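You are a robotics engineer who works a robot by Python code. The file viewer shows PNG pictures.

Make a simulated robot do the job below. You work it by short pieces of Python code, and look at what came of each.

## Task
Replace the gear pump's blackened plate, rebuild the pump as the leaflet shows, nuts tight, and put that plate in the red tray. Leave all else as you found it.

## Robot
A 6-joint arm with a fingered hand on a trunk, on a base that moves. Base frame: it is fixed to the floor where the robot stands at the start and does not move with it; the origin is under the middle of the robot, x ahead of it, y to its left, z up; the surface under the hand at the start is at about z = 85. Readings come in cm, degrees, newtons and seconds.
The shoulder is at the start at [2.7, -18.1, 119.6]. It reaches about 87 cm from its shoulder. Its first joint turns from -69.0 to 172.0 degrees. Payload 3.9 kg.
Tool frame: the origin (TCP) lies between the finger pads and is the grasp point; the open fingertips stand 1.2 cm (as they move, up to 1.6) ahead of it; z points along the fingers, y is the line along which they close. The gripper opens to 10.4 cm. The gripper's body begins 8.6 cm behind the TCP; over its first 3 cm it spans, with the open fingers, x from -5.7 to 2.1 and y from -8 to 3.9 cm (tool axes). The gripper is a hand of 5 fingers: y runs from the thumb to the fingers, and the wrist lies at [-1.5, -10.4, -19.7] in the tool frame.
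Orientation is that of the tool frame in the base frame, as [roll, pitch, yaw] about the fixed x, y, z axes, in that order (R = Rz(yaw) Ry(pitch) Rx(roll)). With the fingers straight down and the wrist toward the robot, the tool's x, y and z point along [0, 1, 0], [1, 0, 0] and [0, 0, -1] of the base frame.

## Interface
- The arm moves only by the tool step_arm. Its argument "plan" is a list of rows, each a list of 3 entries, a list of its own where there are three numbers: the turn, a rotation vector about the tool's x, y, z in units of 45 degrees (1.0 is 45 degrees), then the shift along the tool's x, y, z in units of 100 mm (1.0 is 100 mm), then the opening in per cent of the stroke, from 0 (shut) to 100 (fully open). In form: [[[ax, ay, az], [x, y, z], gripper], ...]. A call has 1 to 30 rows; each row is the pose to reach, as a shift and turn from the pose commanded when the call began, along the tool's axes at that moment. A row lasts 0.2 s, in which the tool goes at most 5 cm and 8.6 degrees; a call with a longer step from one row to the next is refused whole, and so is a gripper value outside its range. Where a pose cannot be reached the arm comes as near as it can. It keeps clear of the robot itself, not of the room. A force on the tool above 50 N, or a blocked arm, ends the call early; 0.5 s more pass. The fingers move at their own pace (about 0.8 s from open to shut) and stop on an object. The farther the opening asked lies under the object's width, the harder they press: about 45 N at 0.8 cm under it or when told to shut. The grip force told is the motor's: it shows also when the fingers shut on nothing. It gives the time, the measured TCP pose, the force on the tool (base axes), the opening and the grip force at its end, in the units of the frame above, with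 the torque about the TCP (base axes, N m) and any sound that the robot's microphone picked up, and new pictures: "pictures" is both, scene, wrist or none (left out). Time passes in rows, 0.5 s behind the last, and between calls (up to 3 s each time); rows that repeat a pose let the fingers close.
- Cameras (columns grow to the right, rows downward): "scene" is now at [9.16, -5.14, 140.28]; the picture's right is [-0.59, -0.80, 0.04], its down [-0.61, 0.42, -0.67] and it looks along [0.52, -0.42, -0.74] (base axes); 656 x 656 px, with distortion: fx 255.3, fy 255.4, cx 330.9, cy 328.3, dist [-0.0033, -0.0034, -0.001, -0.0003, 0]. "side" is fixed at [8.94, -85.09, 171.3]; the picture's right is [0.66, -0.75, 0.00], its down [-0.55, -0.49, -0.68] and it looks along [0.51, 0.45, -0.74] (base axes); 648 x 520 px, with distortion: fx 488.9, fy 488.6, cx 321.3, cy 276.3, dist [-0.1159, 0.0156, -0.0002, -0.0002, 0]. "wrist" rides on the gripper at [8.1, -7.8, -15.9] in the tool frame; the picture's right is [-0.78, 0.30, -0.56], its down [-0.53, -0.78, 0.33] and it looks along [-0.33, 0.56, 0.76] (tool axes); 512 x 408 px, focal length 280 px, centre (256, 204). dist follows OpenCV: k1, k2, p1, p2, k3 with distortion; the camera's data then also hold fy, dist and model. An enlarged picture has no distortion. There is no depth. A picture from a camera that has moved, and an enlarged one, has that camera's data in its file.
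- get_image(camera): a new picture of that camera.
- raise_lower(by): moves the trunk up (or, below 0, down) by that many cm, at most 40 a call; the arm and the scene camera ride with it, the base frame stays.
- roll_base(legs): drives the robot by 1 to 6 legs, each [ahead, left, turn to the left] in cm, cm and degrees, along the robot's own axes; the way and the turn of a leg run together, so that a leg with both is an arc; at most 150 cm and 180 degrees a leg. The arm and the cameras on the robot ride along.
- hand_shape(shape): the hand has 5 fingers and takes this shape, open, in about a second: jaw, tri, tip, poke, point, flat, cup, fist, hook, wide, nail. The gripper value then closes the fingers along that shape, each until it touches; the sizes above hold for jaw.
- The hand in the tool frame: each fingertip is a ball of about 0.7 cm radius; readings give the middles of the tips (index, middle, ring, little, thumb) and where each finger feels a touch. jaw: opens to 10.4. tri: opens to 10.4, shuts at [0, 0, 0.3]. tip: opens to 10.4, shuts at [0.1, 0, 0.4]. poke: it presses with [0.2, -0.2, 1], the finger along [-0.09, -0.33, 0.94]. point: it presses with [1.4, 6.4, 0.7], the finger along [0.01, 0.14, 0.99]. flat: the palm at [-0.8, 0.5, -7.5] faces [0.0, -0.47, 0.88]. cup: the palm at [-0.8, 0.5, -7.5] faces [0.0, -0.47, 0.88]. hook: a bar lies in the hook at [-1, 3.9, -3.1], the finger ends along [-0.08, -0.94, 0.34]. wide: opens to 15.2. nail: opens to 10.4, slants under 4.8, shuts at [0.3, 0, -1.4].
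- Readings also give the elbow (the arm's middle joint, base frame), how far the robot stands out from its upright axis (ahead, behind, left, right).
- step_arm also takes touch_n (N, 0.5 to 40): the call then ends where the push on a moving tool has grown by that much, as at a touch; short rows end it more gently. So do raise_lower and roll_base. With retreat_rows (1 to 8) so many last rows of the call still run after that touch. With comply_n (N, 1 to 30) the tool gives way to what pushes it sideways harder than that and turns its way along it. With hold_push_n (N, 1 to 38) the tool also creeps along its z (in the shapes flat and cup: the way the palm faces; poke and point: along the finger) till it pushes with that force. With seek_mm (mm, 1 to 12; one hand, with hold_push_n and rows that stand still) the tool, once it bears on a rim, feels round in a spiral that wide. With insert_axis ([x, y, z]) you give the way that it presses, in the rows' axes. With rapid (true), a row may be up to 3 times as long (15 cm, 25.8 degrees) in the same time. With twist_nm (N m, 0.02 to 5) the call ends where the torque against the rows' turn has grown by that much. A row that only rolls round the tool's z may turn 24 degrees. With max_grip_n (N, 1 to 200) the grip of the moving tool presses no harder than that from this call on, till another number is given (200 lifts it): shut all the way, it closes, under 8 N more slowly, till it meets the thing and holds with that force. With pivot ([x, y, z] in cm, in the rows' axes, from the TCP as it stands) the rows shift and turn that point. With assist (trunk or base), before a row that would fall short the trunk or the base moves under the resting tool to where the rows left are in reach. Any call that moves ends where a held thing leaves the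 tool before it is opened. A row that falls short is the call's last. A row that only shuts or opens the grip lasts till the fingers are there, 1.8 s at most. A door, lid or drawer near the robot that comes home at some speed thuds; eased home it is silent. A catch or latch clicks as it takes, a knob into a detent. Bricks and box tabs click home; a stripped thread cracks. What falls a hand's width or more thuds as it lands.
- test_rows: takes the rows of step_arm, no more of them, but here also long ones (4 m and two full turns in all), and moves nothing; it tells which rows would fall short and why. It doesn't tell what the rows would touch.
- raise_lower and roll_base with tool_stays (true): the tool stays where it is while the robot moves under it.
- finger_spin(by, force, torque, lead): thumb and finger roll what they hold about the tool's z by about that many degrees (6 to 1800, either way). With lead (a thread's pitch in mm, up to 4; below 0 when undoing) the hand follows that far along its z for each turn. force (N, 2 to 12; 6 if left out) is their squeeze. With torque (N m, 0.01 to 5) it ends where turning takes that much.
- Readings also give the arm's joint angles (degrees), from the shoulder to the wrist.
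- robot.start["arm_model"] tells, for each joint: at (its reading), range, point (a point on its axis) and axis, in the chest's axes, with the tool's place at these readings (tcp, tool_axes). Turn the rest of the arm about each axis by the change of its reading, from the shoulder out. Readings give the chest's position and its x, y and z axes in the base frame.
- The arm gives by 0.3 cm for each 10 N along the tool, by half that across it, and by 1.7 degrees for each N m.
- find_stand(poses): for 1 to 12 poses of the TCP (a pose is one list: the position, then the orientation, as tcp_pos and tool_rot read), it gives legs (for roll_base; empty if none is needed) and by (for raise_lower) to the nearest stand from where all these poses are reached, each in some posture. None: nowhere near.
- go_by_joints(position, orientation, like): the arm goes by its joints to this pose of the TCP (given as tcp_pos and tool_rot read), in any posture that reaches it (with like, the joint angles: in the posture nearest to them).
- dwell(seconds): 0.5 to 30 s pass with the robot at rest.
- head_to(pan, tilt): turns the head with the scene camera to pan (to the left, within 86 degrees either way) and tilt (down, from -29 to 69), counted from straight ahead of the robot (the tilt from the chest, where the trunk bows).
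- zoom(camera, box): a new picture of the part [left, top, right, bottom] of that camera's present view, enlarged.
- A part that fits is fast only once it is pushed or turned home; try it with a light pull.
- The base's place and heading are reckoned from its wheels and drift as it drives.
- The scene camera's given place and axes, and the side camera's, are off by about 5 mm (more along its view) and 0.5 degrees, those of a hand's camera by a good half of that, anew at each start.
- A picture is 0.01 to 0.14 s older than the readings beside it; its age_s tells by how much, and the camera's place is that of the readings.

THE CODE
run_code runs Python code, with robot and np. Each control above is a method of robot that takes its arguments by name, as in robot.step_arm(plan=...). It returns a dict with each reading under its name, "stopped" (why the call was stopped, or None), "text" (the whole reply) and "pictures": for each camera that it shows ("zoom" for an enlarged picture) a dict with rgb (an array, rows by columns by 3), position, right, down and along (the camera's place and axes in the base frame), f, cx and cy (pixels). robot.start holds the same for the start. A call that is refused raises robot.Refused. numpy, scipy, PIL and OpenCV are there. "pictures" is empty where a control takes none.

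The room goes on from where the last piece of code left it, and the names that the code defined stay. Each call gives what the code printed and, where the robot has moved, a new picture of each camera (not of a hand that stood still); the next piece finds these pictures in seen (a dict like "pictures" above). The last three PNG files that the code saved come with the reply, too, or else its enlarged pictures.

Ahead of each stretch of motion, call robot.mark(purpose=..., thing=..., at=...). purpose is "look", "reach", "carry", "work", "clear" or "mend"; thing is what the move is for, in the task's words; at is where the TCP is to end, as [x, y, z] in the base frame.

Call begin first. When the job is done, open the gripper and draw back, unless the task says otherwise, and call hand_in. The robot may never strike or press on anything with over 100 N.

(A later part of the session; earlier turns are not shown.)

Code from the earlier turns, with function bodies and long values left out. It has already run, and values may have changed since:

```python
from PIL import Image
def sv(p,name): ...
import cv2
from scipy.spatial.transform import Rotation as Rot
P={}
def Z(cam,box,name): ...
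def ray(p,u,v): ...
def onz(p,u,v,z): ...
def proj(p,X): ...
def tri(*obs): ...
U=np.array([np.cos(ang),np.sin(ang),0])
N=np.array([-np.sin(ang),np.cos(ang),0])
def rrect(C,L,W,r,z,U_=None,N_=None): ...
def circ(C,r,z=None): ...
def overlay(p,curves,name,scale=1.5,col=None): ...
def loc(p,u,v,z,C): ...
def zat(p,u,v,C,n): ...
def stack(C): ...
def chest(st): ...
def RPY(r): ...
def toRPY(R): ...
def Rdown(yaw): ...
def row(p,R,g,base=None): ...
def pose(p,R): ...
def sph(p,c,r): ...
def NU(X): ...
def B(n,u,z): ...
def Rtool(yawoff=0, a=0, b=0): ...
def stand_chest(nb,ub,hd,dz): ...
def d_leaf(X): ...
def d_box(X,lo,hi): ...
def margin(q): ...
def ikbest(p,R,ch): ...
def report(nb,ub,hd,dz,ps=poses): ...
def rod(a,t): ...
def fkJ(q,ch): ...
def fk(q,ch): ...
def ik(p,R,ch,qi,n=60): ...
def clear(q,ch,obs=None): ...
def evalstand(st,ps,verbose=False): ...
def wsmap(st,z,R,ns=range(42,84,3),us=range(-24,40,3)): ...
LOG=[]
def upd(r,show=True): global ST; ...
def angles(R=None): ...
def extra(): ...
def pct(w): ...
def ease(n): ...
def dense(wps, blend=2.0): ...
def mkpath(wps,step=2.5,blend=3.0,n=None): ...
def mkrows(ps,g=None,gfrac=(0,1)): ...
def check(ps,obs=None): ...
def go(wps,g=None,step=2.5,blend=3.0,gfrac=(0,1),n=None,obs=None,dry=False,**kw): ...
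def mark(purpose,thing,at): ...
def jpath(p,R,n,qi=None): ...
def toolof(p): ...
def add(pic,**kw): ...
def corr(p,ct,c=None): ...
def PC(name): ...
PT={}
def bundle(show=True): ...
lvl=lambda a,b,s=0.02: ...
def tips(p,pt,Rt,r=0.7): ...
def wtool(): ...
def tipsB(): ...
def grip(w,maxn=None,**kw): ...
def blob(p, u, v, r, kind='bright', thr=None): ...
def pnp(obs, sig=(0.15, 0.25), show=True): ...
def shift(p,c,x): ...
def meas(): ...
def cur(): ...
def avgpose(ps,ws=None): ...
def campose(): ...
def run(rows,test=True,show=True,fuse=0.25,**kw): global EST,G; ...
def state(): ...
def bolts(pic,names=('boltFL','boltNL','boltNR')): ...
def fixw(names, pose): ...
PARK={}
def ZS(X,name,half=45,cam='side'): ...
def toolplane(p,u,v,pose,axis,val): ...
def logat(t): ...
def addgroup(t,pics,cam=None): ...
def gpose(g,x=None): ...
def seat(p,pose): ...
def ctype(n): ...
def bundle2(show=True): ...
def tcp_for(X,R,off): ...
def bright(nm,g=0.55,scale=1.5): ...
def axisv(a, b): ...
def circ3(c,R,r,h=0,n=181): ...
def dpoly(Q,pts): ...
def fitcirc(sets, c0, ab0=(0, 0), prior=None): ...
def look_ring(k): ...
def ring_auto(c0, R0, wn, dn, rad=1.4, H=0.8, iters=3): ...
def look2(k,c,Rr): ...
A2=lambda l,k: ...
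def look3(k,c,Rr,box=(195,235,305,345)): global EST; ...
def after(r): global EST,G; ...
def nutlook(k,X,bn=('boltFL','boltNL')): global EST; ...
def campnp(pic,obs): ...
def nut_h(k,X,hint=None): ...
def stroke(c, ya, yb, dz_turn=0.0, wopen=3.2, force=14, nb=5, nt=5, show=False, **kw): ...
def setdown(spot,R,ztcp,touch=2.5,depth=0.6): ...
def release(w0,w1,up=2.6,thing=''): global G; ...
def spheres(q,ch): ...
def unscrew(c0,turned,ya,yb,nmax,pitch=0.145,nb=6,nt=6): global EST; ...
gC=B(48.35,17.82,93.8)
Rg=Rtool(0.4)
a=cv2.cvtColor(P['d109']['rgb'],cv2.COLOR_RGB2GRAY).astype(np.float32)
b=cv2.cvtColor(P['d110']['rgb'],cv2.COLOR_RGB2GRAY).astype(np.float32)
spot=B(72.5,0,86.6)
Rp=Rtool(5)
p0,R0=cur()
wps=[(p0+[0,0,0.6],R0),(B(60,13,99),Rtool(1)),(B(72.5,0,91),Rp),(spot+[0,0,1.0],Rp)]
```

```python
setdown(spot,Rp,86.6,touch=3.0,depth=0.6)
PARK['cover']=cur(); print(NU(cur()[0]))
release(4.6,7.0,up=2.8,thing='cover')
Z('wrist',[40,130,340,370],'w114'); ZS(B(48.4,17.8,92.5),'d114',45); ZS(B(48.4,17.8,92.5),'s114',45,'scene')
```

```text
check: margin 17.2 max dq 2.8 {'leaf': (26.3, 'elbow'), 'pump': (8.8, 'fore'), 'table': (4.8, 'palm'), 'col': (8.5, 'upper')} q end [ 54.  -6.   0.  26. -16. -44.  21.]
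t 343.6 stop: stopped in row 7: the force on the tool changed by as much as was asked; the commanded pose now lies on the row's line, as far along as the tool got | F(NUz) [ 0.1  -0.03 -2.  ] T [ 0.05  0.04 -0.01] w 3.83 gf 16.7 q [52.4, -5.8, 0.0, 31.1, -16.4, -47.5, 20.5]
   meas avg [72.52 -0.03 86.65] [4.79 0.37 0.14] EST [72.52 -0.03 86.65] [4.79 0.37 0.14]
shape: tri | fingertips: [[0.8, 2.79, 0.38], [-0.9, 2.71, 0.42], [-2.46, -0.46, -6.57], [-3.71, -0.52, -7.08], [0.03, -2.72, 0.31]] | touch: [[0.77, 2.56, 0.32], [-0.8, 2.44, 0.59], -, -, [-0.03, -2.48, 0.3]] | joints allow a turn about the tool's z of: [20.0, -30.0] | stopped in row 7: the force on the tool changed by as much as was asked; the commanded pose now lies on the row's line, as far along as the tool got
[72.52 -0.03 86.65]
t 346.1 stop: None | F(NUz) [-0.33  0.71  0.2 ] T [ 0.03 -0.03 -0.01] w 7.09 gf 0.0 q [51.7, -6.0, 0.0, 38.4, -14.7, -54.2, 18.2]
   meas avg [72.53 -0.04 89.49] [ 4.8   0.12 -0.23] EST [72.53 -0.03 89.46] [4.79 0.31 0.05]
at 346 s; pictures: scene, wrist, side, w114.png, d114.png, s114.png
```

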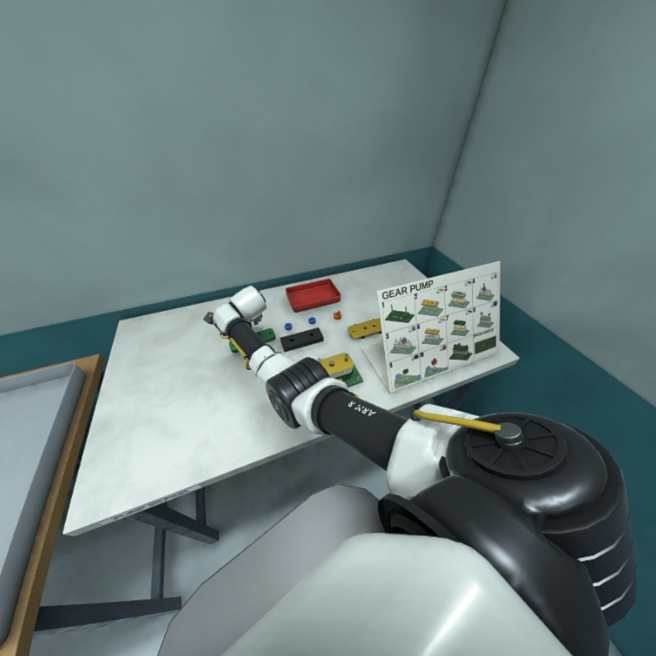

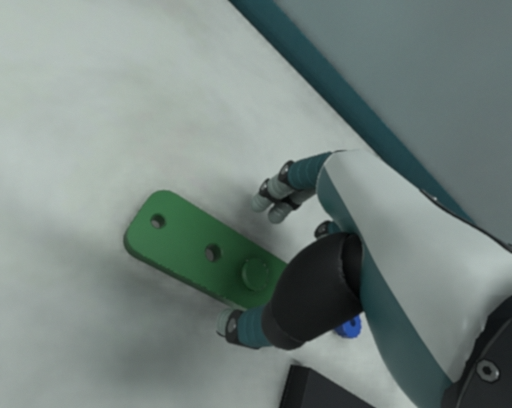

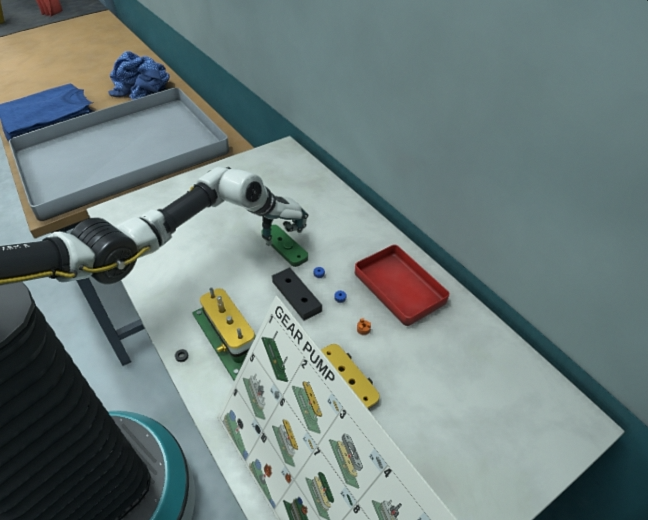

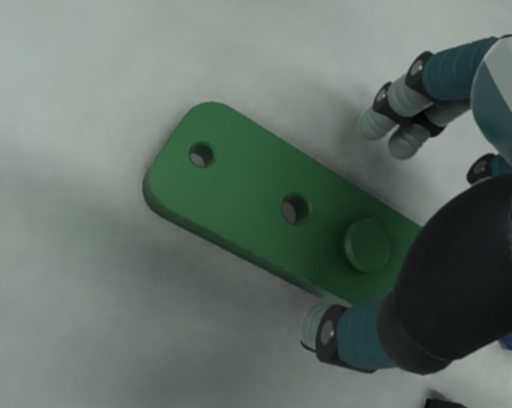

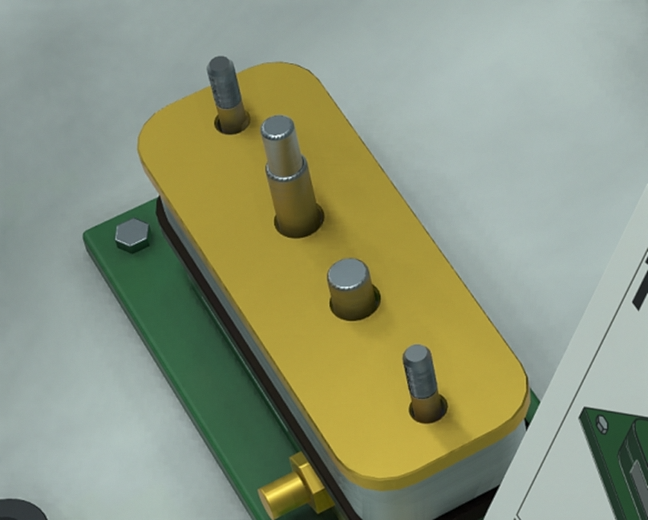

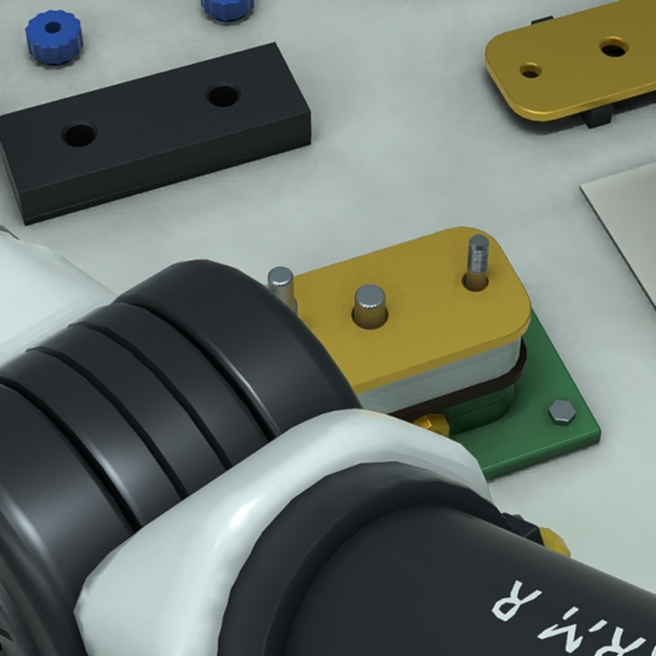

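```python
pd=PC('d114'); ps=PC('s114')
for nm,a,b in [('drive',(278,127),(280,276)),('idler',(348,272),(369,297)),('studR',(417,354),(478,243))]:
    X,e=tri((pd,*a),(ps,*b)); print(nm,NU(X),e)
X,e=tri((pd,428,409),(ps,475,281)); print('holeR',NU(X),e)
X,e=tri((pd,354,301),(ps,370,315)); print('holeI',NU(X),e)
C=B(48.39,17.8,0)
overlay(pd,[rrect(C,16.1,5.7,1.5,92.5),rrect(C,16.1,5.7,1.5,92.0)]+[circ(B(48.39,u,92.5),r) for u,r in ((11.5,.5),(16,.7),(19.6,.7),(24.1,.5))],'o1.png')
pw=PC('w114'); Cc=B(72.5,0,0); U5=Rot.from_euler('z',4.5,degrees=True).apply(U); N5=Rot.from_euler('z',4.5,degrees=True).apply(N)
overlay(pw,[rrect(Cc,15.4,5.0,1.3,86.6,U5,N5),rrect(Cc,15.4,5.0,1.3,85.05,U5,N5)]+[circ(Cc+U5*u,r,86.6) for u,r in ((-6.3,.5),(-1.8,.7))],'o2.png',2)
```

```text
drive [48.4  15.95 96.55] [0.0, 0.0]
idler [48.41 19.5  93.64] [0.02, 0.02]
studR [48.46 24.05 94.86] [0.02, 0.02]
holeR [48.47 24.09 92.39] [0.03, 0.03]
holeI [48.4  19.57 92.42] [0.01, 0.01]
at 346 s; pictures: o1.png, o2.png
```

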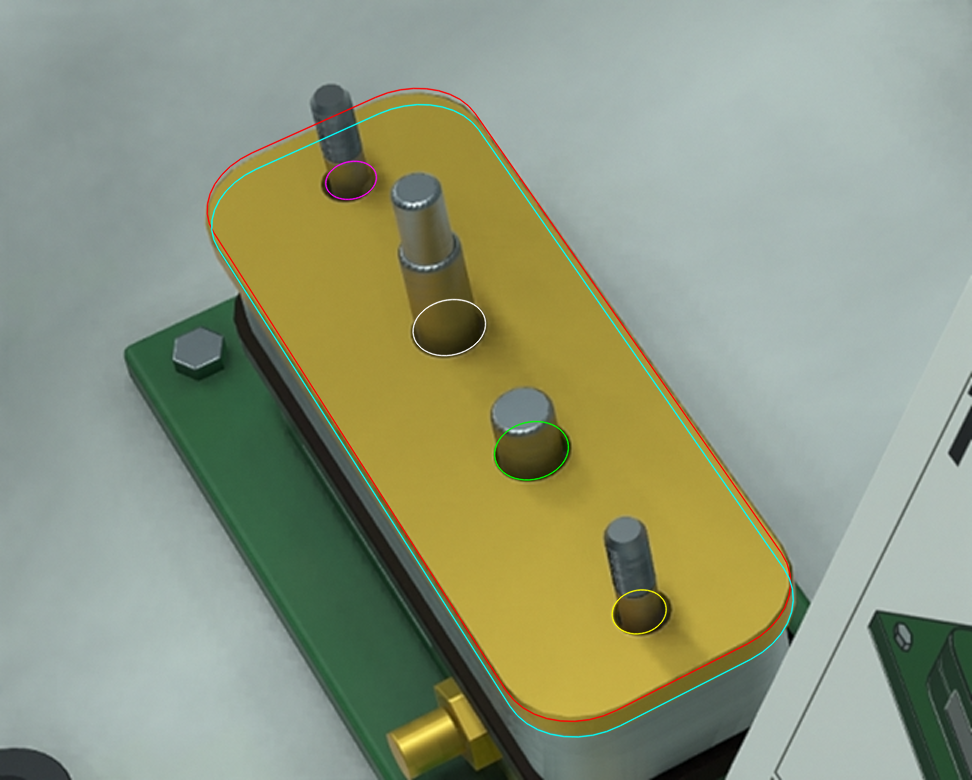

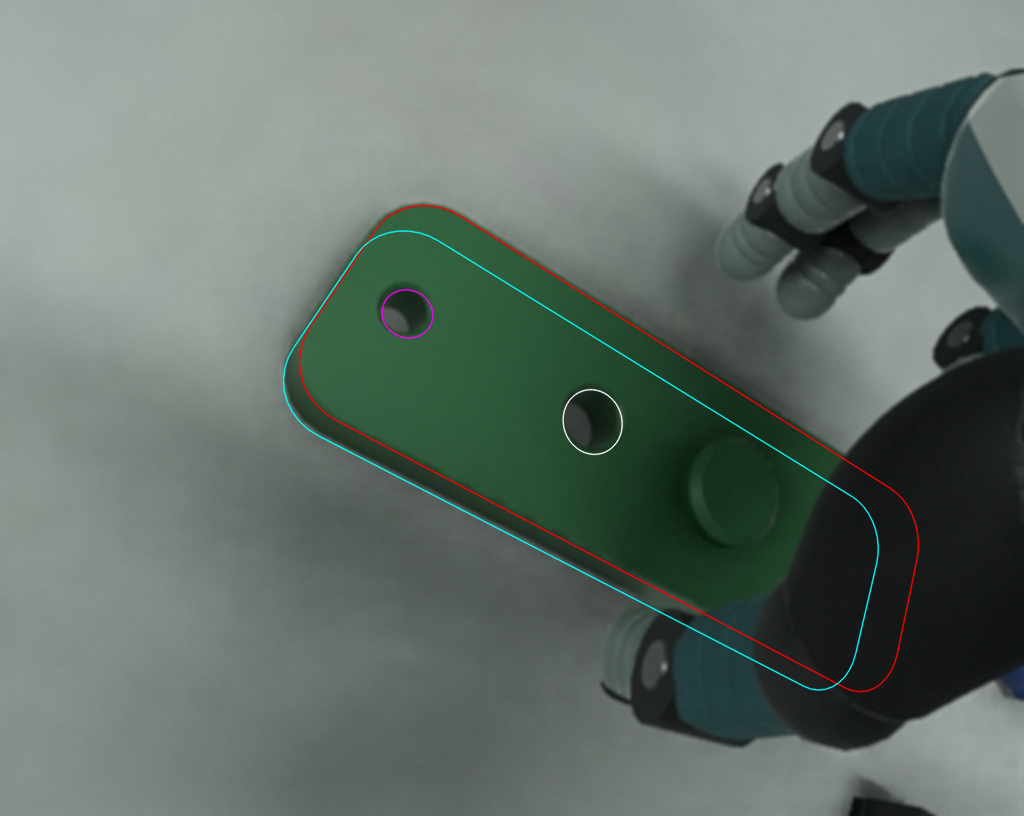

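```python
PT['studR']=B(48.46,24.05,94.86)
gP=B(48.36,17.8,92.33); mark('reach','upper plate',gP)
p0,R0=cur()
wps=[(p0+[0,0,2],R0),(B(60,13,99.3),Rtool(1)),(B(48.36,17.8,99.3),Rtool(0.3)),(B(48.36,17.8,93.2),Rtool(0.3))]
r=go(wps,g=pct(7.2),blend=1.6,step=2.6); extra()
Z('wrist',[40,130,340,370],'w115'); ZS(B(48.4,17.8,92.5),'d115',35)
o=bolts('w115',('boltFL','boltNL')); pt,Rt,_=pnp(o); print(tipsB())
```

```text
check: margin 15.1 max dq 6.9 {'leaf': (10.1, 'palm'), 'pump': (1.4, 'palm'), 'table': (8.5, 'palm'), 'col': (1.4, 'upper')} q end [  2.  12.   0. 123.   1. -88.  19.]
t 351.9 stop: None | F(NUz) [ 0.   0.  -0.1] T [ 0.01 -0.    0.  ] w 7.25 gf 0.0 q [1.7, 13.0, 0.0, 123.1, 2.3, -88.6, 19.1]
   meas avg [48.49 17.96 93.16] [ 0.43 -0.29 -0.25] EST [48.39 17.84 93.19] [ 0.33 -0.07 -0.06]
shape: tri | fingertips: [[0.74, 4.35, 0.39], [-0.91, 4.25, 0.38], [-2.49, -0.73, -5.51], [-3.58, -0.78, -6.23], [-0.03, -4.41, 0.31]] | joints allow a turn about the tool's z of: [80.0, -110.0]
pnp [48.48 17.97 93.1 ] [ 0.43 -0.26 -0.21] by cam [48.52 17.95 93.14] read [48.39 17.84 93.19] res [-0.  0.  0. -0.]
[[52.74 17.08 92.8 ]
 [52.65 18.73 92.8 ]
 [47.68 20.34 98.7 ]
 [47.64 21.43 99.42]
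 [43.98 17.9  92.88]]
at 352 s; pictures: scene, wrist, side, w115.png, d115.png
```

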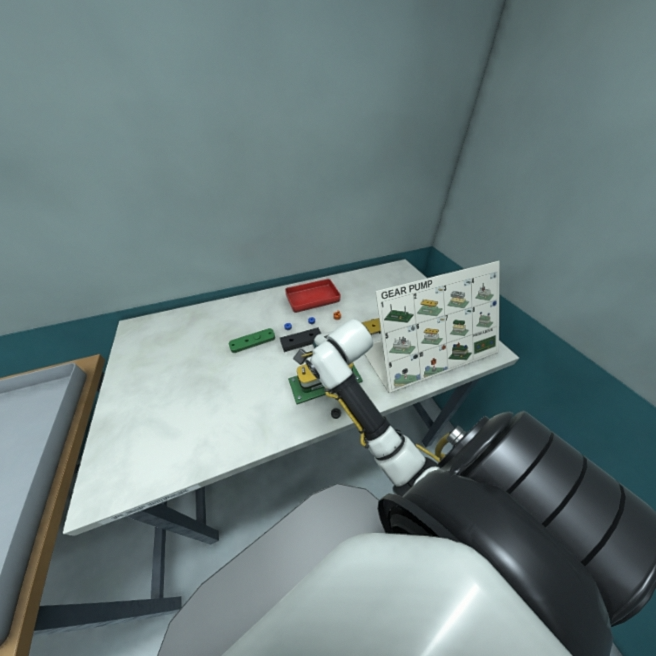

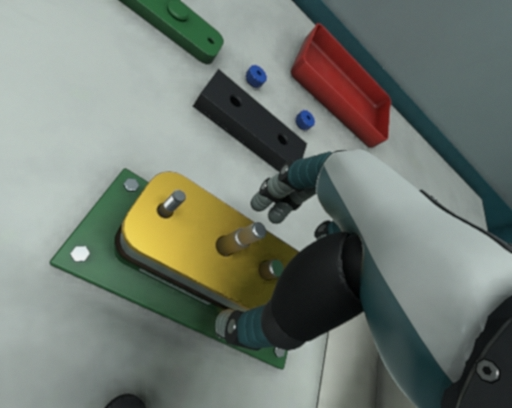

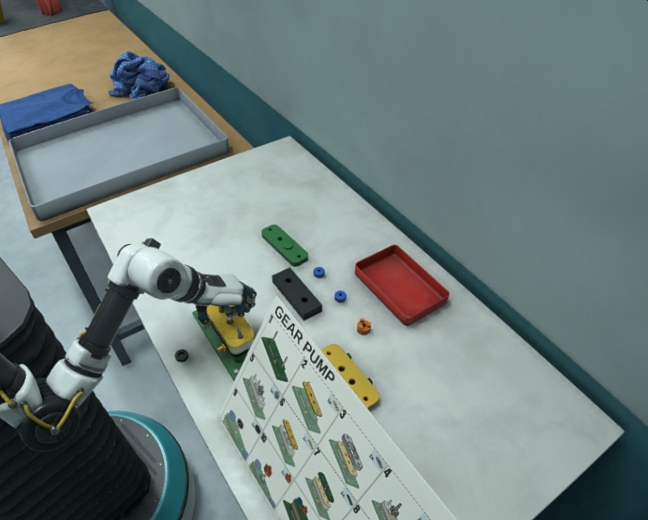

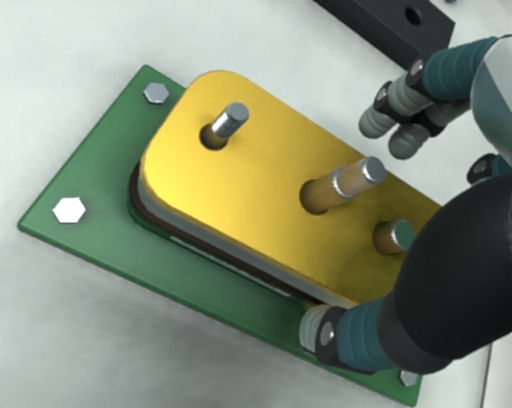

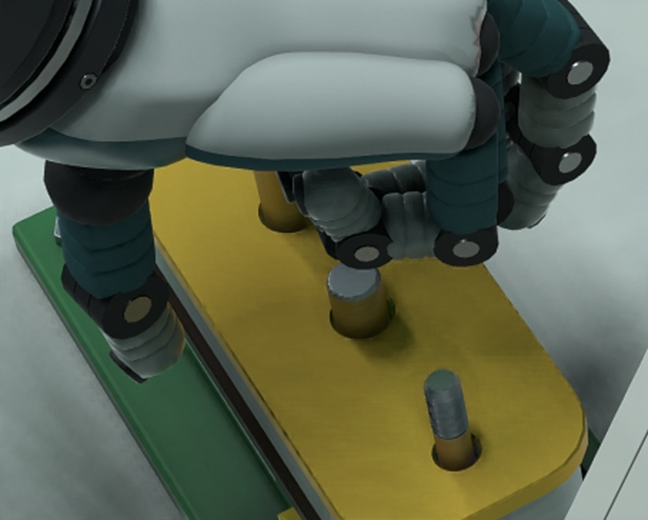

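```python
EST=(pt,avgpose([(pt,Rt),cur()])[1]); Rg=Rtool(0.35); gP=B(48.39,17.8,92.36)
rows=[row(cur()[0]*0.5+gP*0.5,Rg,pct(6.8)),row(gP,Rg,pct(6.4)),row(gP,Rg,pct(6.2)),row(gP,Rg,0)]
r=run(rows,max_grip_n=9); extra(); print(tipsB())
Z('wrist',[40,130,340,370],'w116'); 
mark('carry','upper plate',B(74.45,17.5,87.3))
r=go([(gP+[0,0,1.3],Rg)],n=5,touch_n=10); extra()
Z('wrist',[40,130,340,370],'w117'); ZS(B(48.4,17.8,93.5),'d117',35)
```

```text
t 353.8 stop: None | F(NUz) [0.83 0.4  0.  ] T [ 0.    0.04 -0.02] w 5.39 gf 9.3 q [1.1, 12.1, 0.0, 122.3, 1.5, -87.3, 18.6]
   meas avg [48.47 17.77 92.33] [ 0.4  -0.28 -0.21] EST [48.41 17.79 92.35] [ 0.36 -0.07 -0.05]
mean force: [0.52, -0.26, 0.42] | shape: tri | fingertips: [[0.89, 3.49, 0.38], [-0.91, 3.53, 0.44], [-2.55, -0.69, -5.82], [-3.63, -0.84, -6.43], [0.02, -3.4, 0.27]] | touch: [[0.92, 2.87, 0.45], [-0.78, 2.86, 0.48], -, -, [-0.03, -2.93, 0.3]] | joints allow a turn about the tool's z of: [90.0, -110.0]
[[51.89 16.88 91.97]
 [51.94 18.68 91.91]
 [47.74 20.35 98.17]
 [47.6  21.44 98.78]
 [45.01 17.79 92.08]]
check: margin 20.8 max dq 0.7 {'leaf': (10.1, 'palm'), 'pump': (0.7, 'palm'), 'table': (11.3, 'palm'), 'col': (2.4, 'upper')} q end [  2.  12.   0. 123.   2. -89.  19.]
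t 355.5 stop: stopped in row 5: the held thing left the tool; the commanded pose is now the measured one | F(NUz) [-0.35 -0.53 -0.1 ] T [ 0.03 -0.01  0.  ] w 2.56 gf 9.1 q [2.1, 13.0, 0.0, 123.9, 2.5, -89.9, 19.0]
   meas avg [48.3  17.9  93.64] [ 0.48 -0.42 -0.29] EST [48.3  17.9  93.64] [ 0.48 -0.42 -0.29]
shape: tri | fingertips: [[0.75, 1.72, 0.33], [-0.95, 1.59, 0.21], [-2.55, -0.42, -6.6], [-3.58, -0.6, -6.95], [0.11, -1.16, 0.0]] | joints allow a turn about the tool's z of: [80.0, -110.0] | stopped in row 5: the held thing left the tool; the commanded pose is now the measured one
at 356 s; pictures: scene, wrist, side, w116.png, w117.png, d117.png
```

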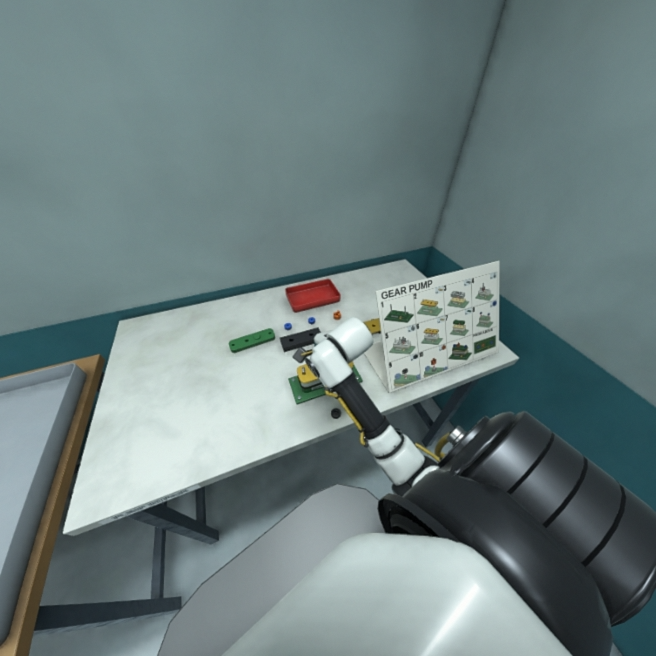

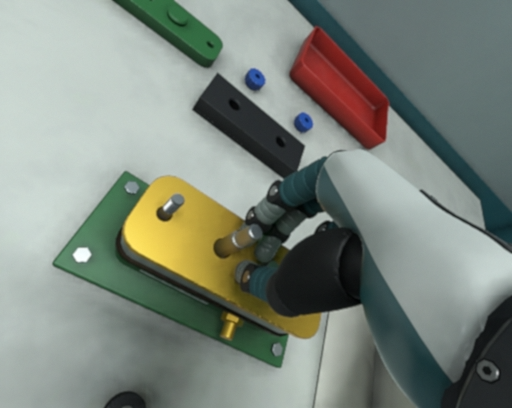

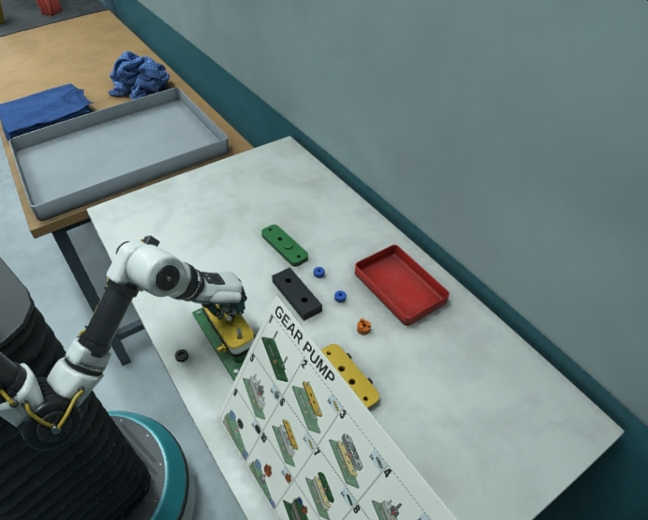

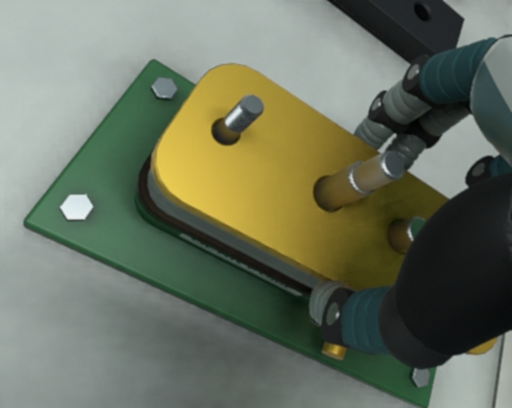

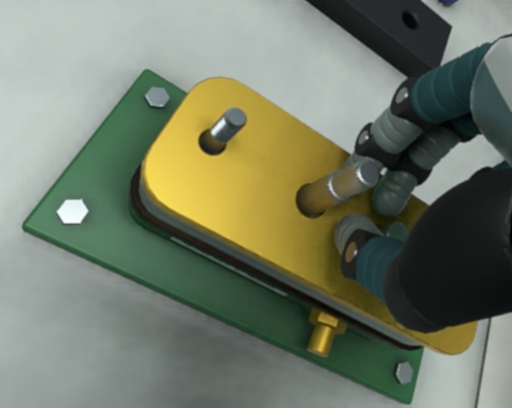

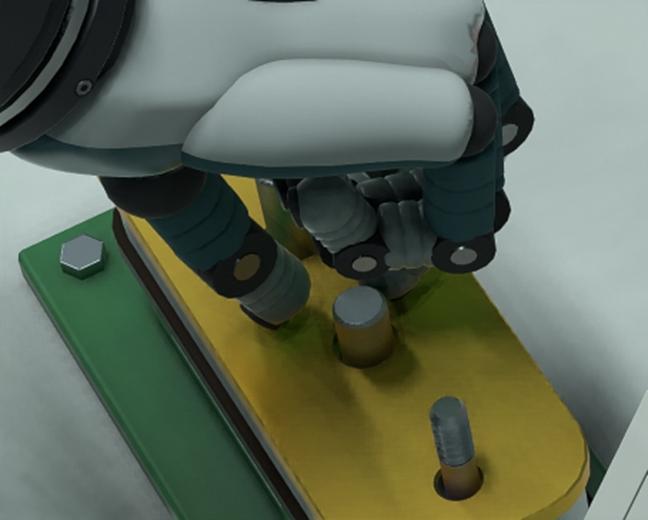

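```python
o=bolts('w117',('boltFL','boltNL','boltNR')); pt,Rt,_=pnp(o); EST=(pt,avgpose([(pt,Rt),cur()])[1])
gP=B(48.39,17.8,92.05); mark('mend','upper plate',gP)
p0=cur()[0]; hi=gP*[1,1,0]+[0,0,p0[2]+0.1]
rows=[row(p0+[0,0,0.1],cur()[1],pct(6.8)),row(hi,Rg,pct(6.8)),row(hi*0.7+gP*0.3,Rg,pct(6.8)),row(hi*0.25+gP*0.75,Rg,pct(6.6)),row(gP,Rg,pct(6.4)),row(gP,Rg,pct(6.2))]
rows=[row(p0,cur()[1],pct(6.8))]+rows[1:]+[row(gP,Rg,0)]
r=run(rows,max_grip_n=15); extra(); print(tipsB())
Z('wrist',[40,130,340,370],'w118')
r=run([row(gP+[0,0,0.2],Rg,0),row(gP+[0,0,0.45],Rg,0)]); extra()
Z('wrist',[40,130,340,370],'w119'); ZS(B(48.4,17.8,93.5),'d119',35)
```

```text
pnp [48.38 17.88 93.66] [ 0.46 -0.42 -0.26] by cam [48.31 17.89 93.71] read [48.3  17.9  93.64] res [-0.  0.  0. -0. -0. -0.]
t 360.0 stop: None | F(NUz) [-0.94  0.35 -0.5 ] T [-0.04 -0.03  0.  ] w 4.17 gf 15.2 q [0.7, 11.4, 0.0, 121.8, 0.3, -86.3, 18.0]
   meas avg [48.36 17.78 91.8 ] [0.39 0.37 0.08] EST [48.38 17.79 91.99] [0.36 0.09 0.02]
mean force: [0.06, -0.04, 0.15] | shape: tri | fingertips: [[0.88, 2.77, 0.39], [-0.89, 2.82, 0.44], [-2.58, -0.76, -6.34], [-3.62, -0.82, -6.81], [0.12, -2.89, 0.3]] | touch: [[0.75, 2.8, 0.16], [-0.87, 2.64, 0.47], -, -, [0.0, -2.69, 0.14]] | joints allow a turn about the tool's z of: [90.0, -110.0]
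[[51.15 16.9  91.6 ]
 [51.21 18.67 91.55]
 [47.64 20.37 98.33]
 [47.58 21.41 98.8 ]
 [45.49 17.69 91.69]]
t 360.8 stop: None | F(NUz) [-0.27 -0.24 -6.7 ] T [-0.02 -0.   -0.03] w 4.09 gf 15.1 q [0.9, 11.4, 0.0, 122.2, 0.4, -87.1, 18.0]
   meas avg [48.33 17.8  92.12] [ 0.42  0.25 -0.19] EST [48.39 17.8  92.5 ] [ 0.35 -0.   -0.  ]
shape: tri | fingertips: [[0.89, 2.83, 0.32], [-0.89, 2.82, 0.44], [-2.51, -0.38, -6.5], [-3.59, -0.68, -7.08], [0.05, -2.76, 0.32]] | touch: [[0.84, 2.89, -0.04], [-0.68, 2.79, 0.66], -, -, [0.02, -2.77, 0.06]] | joints allow a turn about the tool's z of: [80.0, -110.0]
at 361 s; pictures: scene, wrist, side, w118.png, w119.png, d119.png
```

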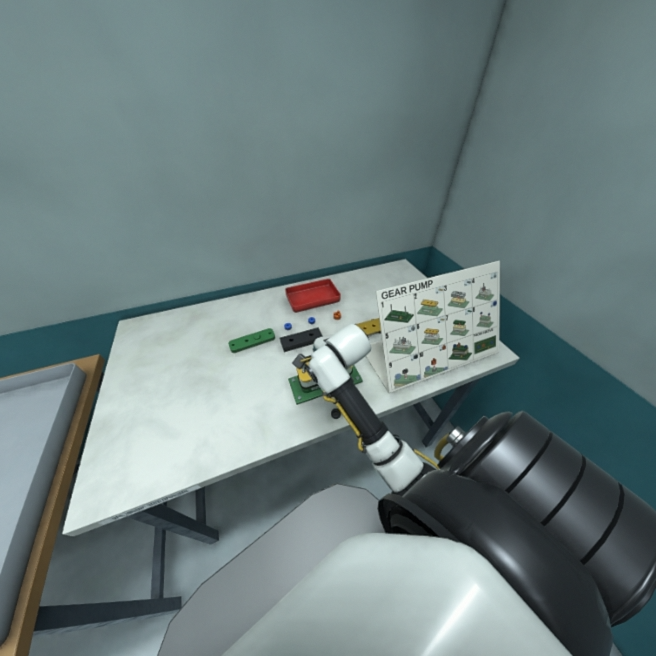

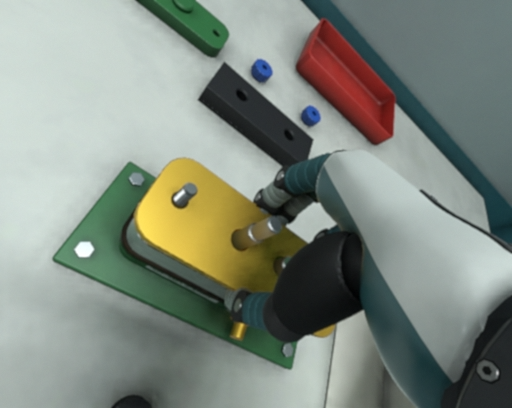

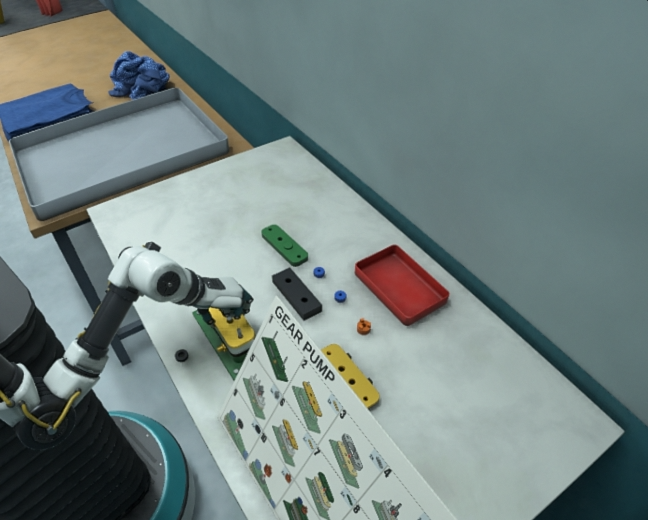

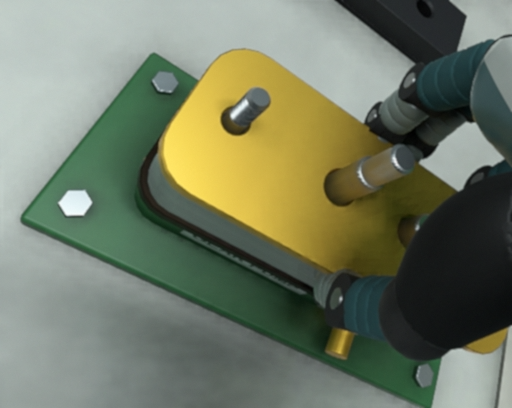

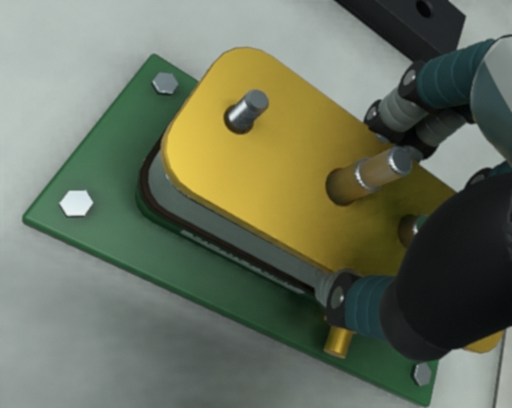

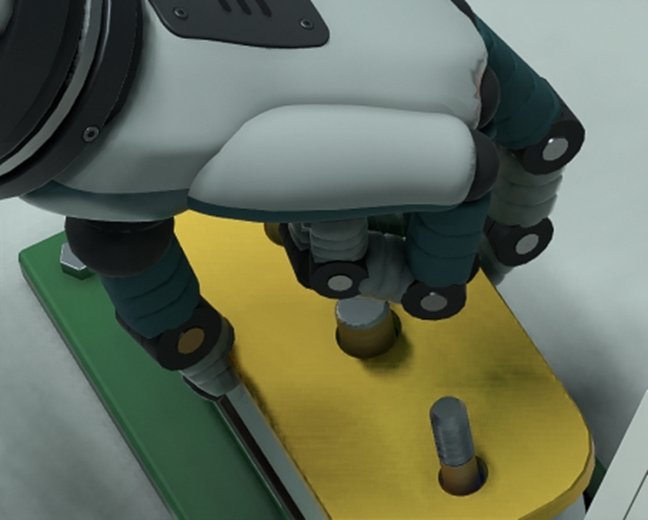

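```python
mark('carry','upper plate',B(74.45,17.5,87.3))
p0=cur()[0]
r=run([row(p0-[0,0,0.2],Rg,pct(4.85)),row(p0-[0,0,0.2],Rg,pct(4.85))]+[row(p0+[0,0,z],Rg,pct(4.85)) for z in (0,0.4,0.9,1.3,1.5)]); extra()
Z('wrist',[40,130,340,370],'w120'); ZS(B(48.4,17.8,93.5),'d120',35)
```

```text
t 362.6 stop: None | F(NUz) [0.52 0.79 0.4 ] T [0.01 0.01 0.  ] w 4.78 gf 0.0 q [2.7, 12.4, 0.0, 124.0, 1.4, -90.5, 18.2]
   meas avg [48.39 17.82 94.  ] [ 0.49  0.18 -0.07] EST [48.39 17.81 94.  ] [ 0.38  0.05 -0.02]
shape: tri | fingertips: [[0.9, 3.09, 0.34], [-0.91, 3.21, 0.34], [-2.5, -0.71, -5.53], [-3.59, -0.85, -6.12], [-0.01, -3.21, 0.34]] | joints allow a turn about the tool's z of: [80.0, -110.0]
at 363 s; pictures: scene, wrist, side, w120.png, d120.png
```

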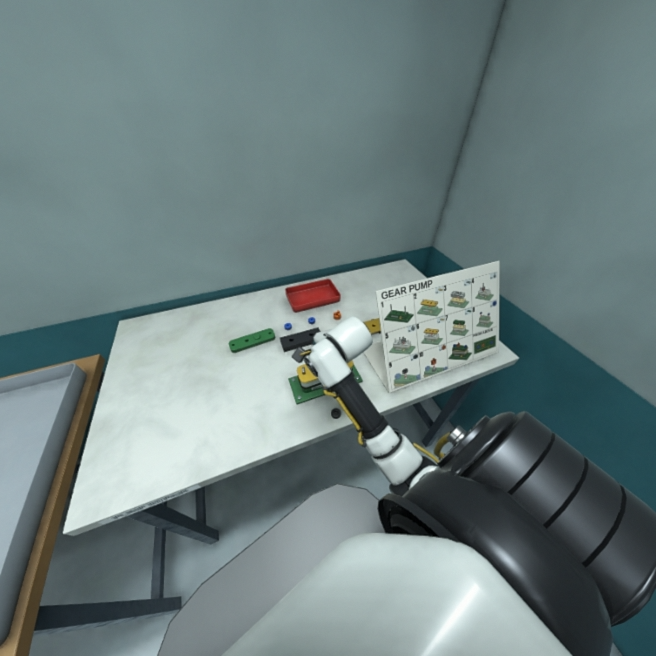

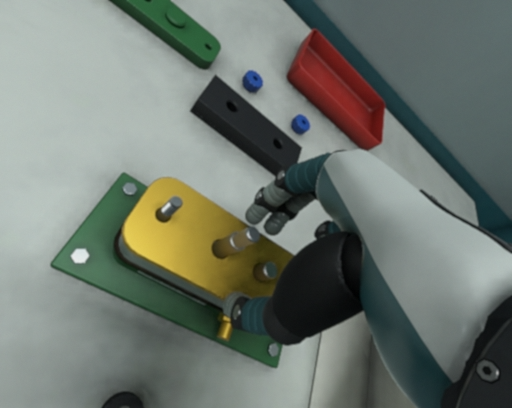

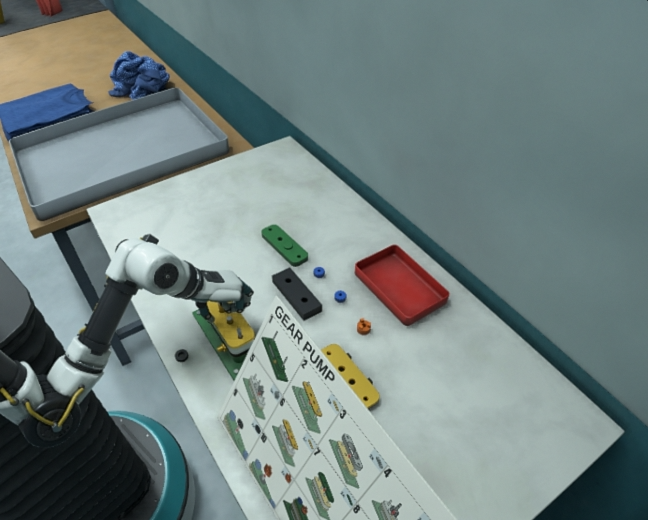

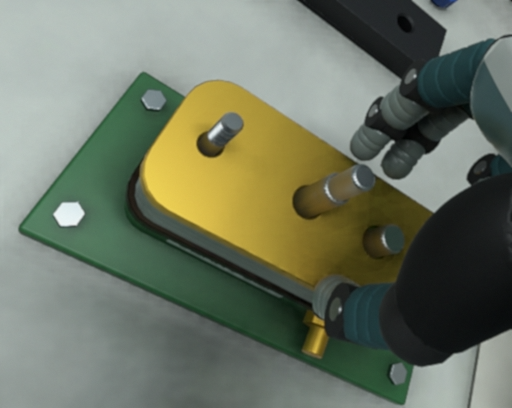

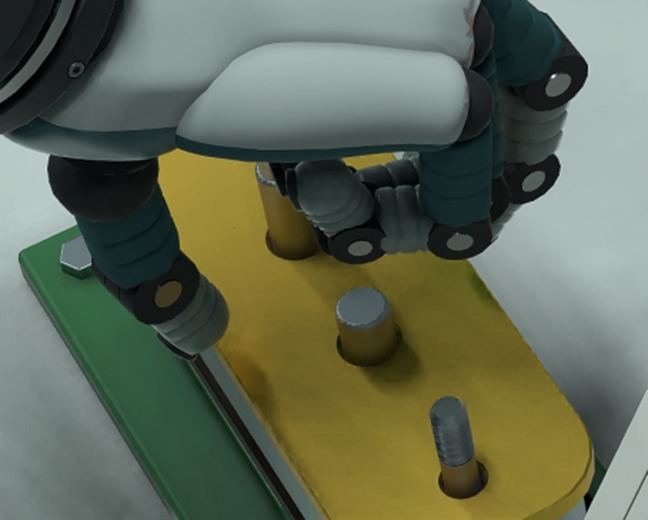

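```python
def platecurves(C,R=np.eye(3),L=16.1,W=5.7,r=1.5,t=0.5):
    base=[rrect([0,0,0],L,W,r,0),rrect([0,0,0],L,W,r,-t)]+[circ(U*u,rr) for u,rr in ((-6.3,.52),(-1.8,.71),(1.8,.71),(6.3,.52))]
    return [np.array(C)+(R@c.T).T for c in base]
for nm in ('w116','w118','w119','w120'):
    o=bolts(nm,('boltFL','boltNL','boltNR')); pt,Rt,_=pnp(o); fixw([nm],(pt,Rt))
ims=[]
for nm in ('w116','w118','w119','w120'):
    overlay(PC(nm),platecurves(B(48.41,17.8,92.42))[:1]+platecurves(B(48.41,17.8,92.42))[2:]+[rrect(B(48.39,17.8,0),15.4,5.0,1.3,89.45)],'t.png',1.6); ims.append(np.array(Image.open('t.png')))
Image.fromarray(np.vstack([np.hstack(ims[:2]),np.hstack(ims[2:])])).save('o1.png')
for l in LOG:
    if l.get('grip_force',0)>1 and l['t']<140: print(l['t'],l['shape'],l['grip_width'],l['grip_force'],l['ft_force'],round(l['tcp_pos'][2],2),l['fingertips'][0],l['fingertips'][4],l.get('touch'),(l['stopped'] or '')[:50])
```

```text
pnp [48.34 17.78 92.38] [ 0.09 -0.28 -0.19] by cam [48.54 17.63 92.32] read [48.39 17.81 94.  ] res [-0.02 -0.01  0.03  0.   -0.    0.02]
pnp [48.38 17.82 91.86] [0.4  0.3  0.08] by cam [48.4  17.82 91.77] read [48.39 17.81 94.  ] res [ 0.01 -0.01 -0.    0.   -0.    0.  ]
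pnp [48.26 17.81 92.16] [ 0.03  0.25 -0.24] by cam [48.34 17.79 92.17] read [48.39 17.81 94.  ] res [-0.03 -0.01  0.03 -0.01 -0.    0.02]
pnp [48.45 17.88 94.02] [ 0.46  0.15 -0.08] by cam [48.35 17.82 94.  ] read [48.39 17.81 94.  ] res [ 0.   -0.01  0.    0.01 -0.   -0.  ]
11.7 tip 2.4 24.8 [-0.6, -0.1, 0.6] 96.38 [0.06, 2.17, 0.43] [0.0, -1.5, 0.32] [[-0.03, 1.75, 0.38], None, None, None, [0.06, -1.21, 0.29]] 
13.5 tip 0.0 6.3 [-0.3, -0.5, 0.0] 98.18 [0.29, 0.18, 0.29] [-0.67, 0.28, 0.0] None stopped in row 5: the held thing left the tool; th
19.2 tip 2.44 44.9 [-6.6, 1.4, -0.6] 96.54 [0.02, 2.21, 0.23] [0.07, -0.8, 0.03] [[-0.01, 2.2, 0.2], None, None, None, [0.09, -0.69, 0.11]] 
21.0 tip 1.85 14.8 [0.8, -0.2, -0.9] 99.43 [-0.04, 1.91, 0.37] [0.05, -1.27, 0.31] [[0.0, 1.93, 0.4], None, None, None, [0.1, -1.09, 0.27]] 
25.7 tip 1.82 14.2 [0.2, -0.4, -0.8] 87.44 [-0.04, 1.91, 0.37] [0.25, -1.29, 0.32] [[0.0, 1.9, 0.45], None, None, None, [0.2, -1.13, 0.36]] 
27.8 tip 1.85 13.6 [-1.0, -1.2, 1.7] 86.67 [-0.04, 1.91, 0.37] [0.15, -1.3, 0.24] [[0.02, 1.83, 0.41], None, None, None, [0.07, -1.11, 0.24]] stopped in row 8: the force on the tool changed by
37.0 tip 1.32 7.0 [1.3, -1.8, 5.5] 95.67 [0.16, 0.88, 0.28] [0.09, -1.08, 0.24] [[0.13, 0.91, 1.05], None, None, None, [-0.13, -1.29, 1.02]] 
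46.0 nail 2.08 4.8 [0.1, -0.5, 0.3] 93.48 [0.24, 1.73, -1.48] [0.27, -1.78, -1.48] [[0.08, 1.36, -0.79], None, None, None, [0.13, -1.32, -0.9]] 
52.8 nail 2.28 16.2 [-0.3, -1.1, 3.1] 93.17 [0.29, 1.79, -1.39] [0.2, -2.0, -1.43] [[0.17, 1.43, -1.02], None, None, None, [0.07, -1.44, -1.1]] 
53.6 nail 1.64 16.1 [-1.1, -2.5, 0.8] 93.7 [0.33, 1.41, -1.53] [0.3, -1.57, -1.42] [[0.39, 1.3, -1.3], None, None, None, [0.46, -1.3, -0.78]] 
54.9 nail 1.37 2.9 [0.2, -1.2, -0.3] 94.61 [0.26, 1.47, -1.29] [0.19, -1.59, -1.32] [[0.28, 1.38, -1.16], None, None, None, [0.38, -1.44, -0.68]] 
56.3 nail 0.5 4.9 [-0.6, -0.8, 4.5] 96.48 [0.39, 0.6, -1.6] [0.29, -0.86, -1.81] [[0.18, 0.0, -1.06], None, None, None, [0.01, -0.3, -1.24]] stopped in row 5: the held thing left the tool; th
58.1 nail 0.0 6.1 [0.8, -0.1, 2.9] 96.66 [0.36, 0.55, -1.35] [0.3, -0.6, -1.66] None 
60.0 nail 0.0 5.8 [0.7, 0.5, 2.6] 96.48 [0.43, 0.41, -1.35] [0.3, -0.6, -1.66] None stopped in row 7: the held thing left the tool; th
61.4 nail 0.0 6.2 [0.8, -0.8, 0.1] 96.46 [0.43, 0.41, -1.35] [0.3, -0.6, -1.66] None 
62.3 nail 0.0 5.9 [0.7, -0.3, 4.5] 96.43 [0.43, 0.41, -1.35] [0.3, -0.6, -1.66] [None, None, None, None, [-0.11, -2.88, -1.27]] 
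64.6 nail 0.0 6.4 [-0.3, 0.6, -0.3] 96.15 [0.36, 0.27, -1.44] [0.12, -0.47, -1.67] None 
65.7 nail 0.0 6.5 [-1.1, -0.2, 0.6] 96.16 [0.36, 0.27, -1.44] [0.12, -0.47, -1.67] None 
67.2 nail 0.0 5.7 [0.0, -0.8, -0.2] 96.1 [0.36, 0.27, -1.44] [0.12, -0.47, -1.67] None 
73.9 tip 4.13 4.5 [-0.4, 0.6, 0.4] 95.54 [0.02, 2.49, 0.37] [-0.04, -2.82, 0.33] None 
138.5 tip 2.02 28.3 [1.3, -0.1, 0.1] 95.42 [0.02, 1.87, 0.39] [0.07, -1.73, 0.24] [[0.02, 1.45, 0.38], None, None, None, [0.0, -1.27, 0.2]] 
139.4 tip 1.98 28.0 [-0.7, 2.0, 0.3] 95.43 [0.1, 1.69, 0.38] [0.07, -1.73, 0.24] [[0.04, 1.42, 0.32], None, None, None, [0.01, -1.12, 0.17]]
at 363 s; pictures: t.png, o1.png
```

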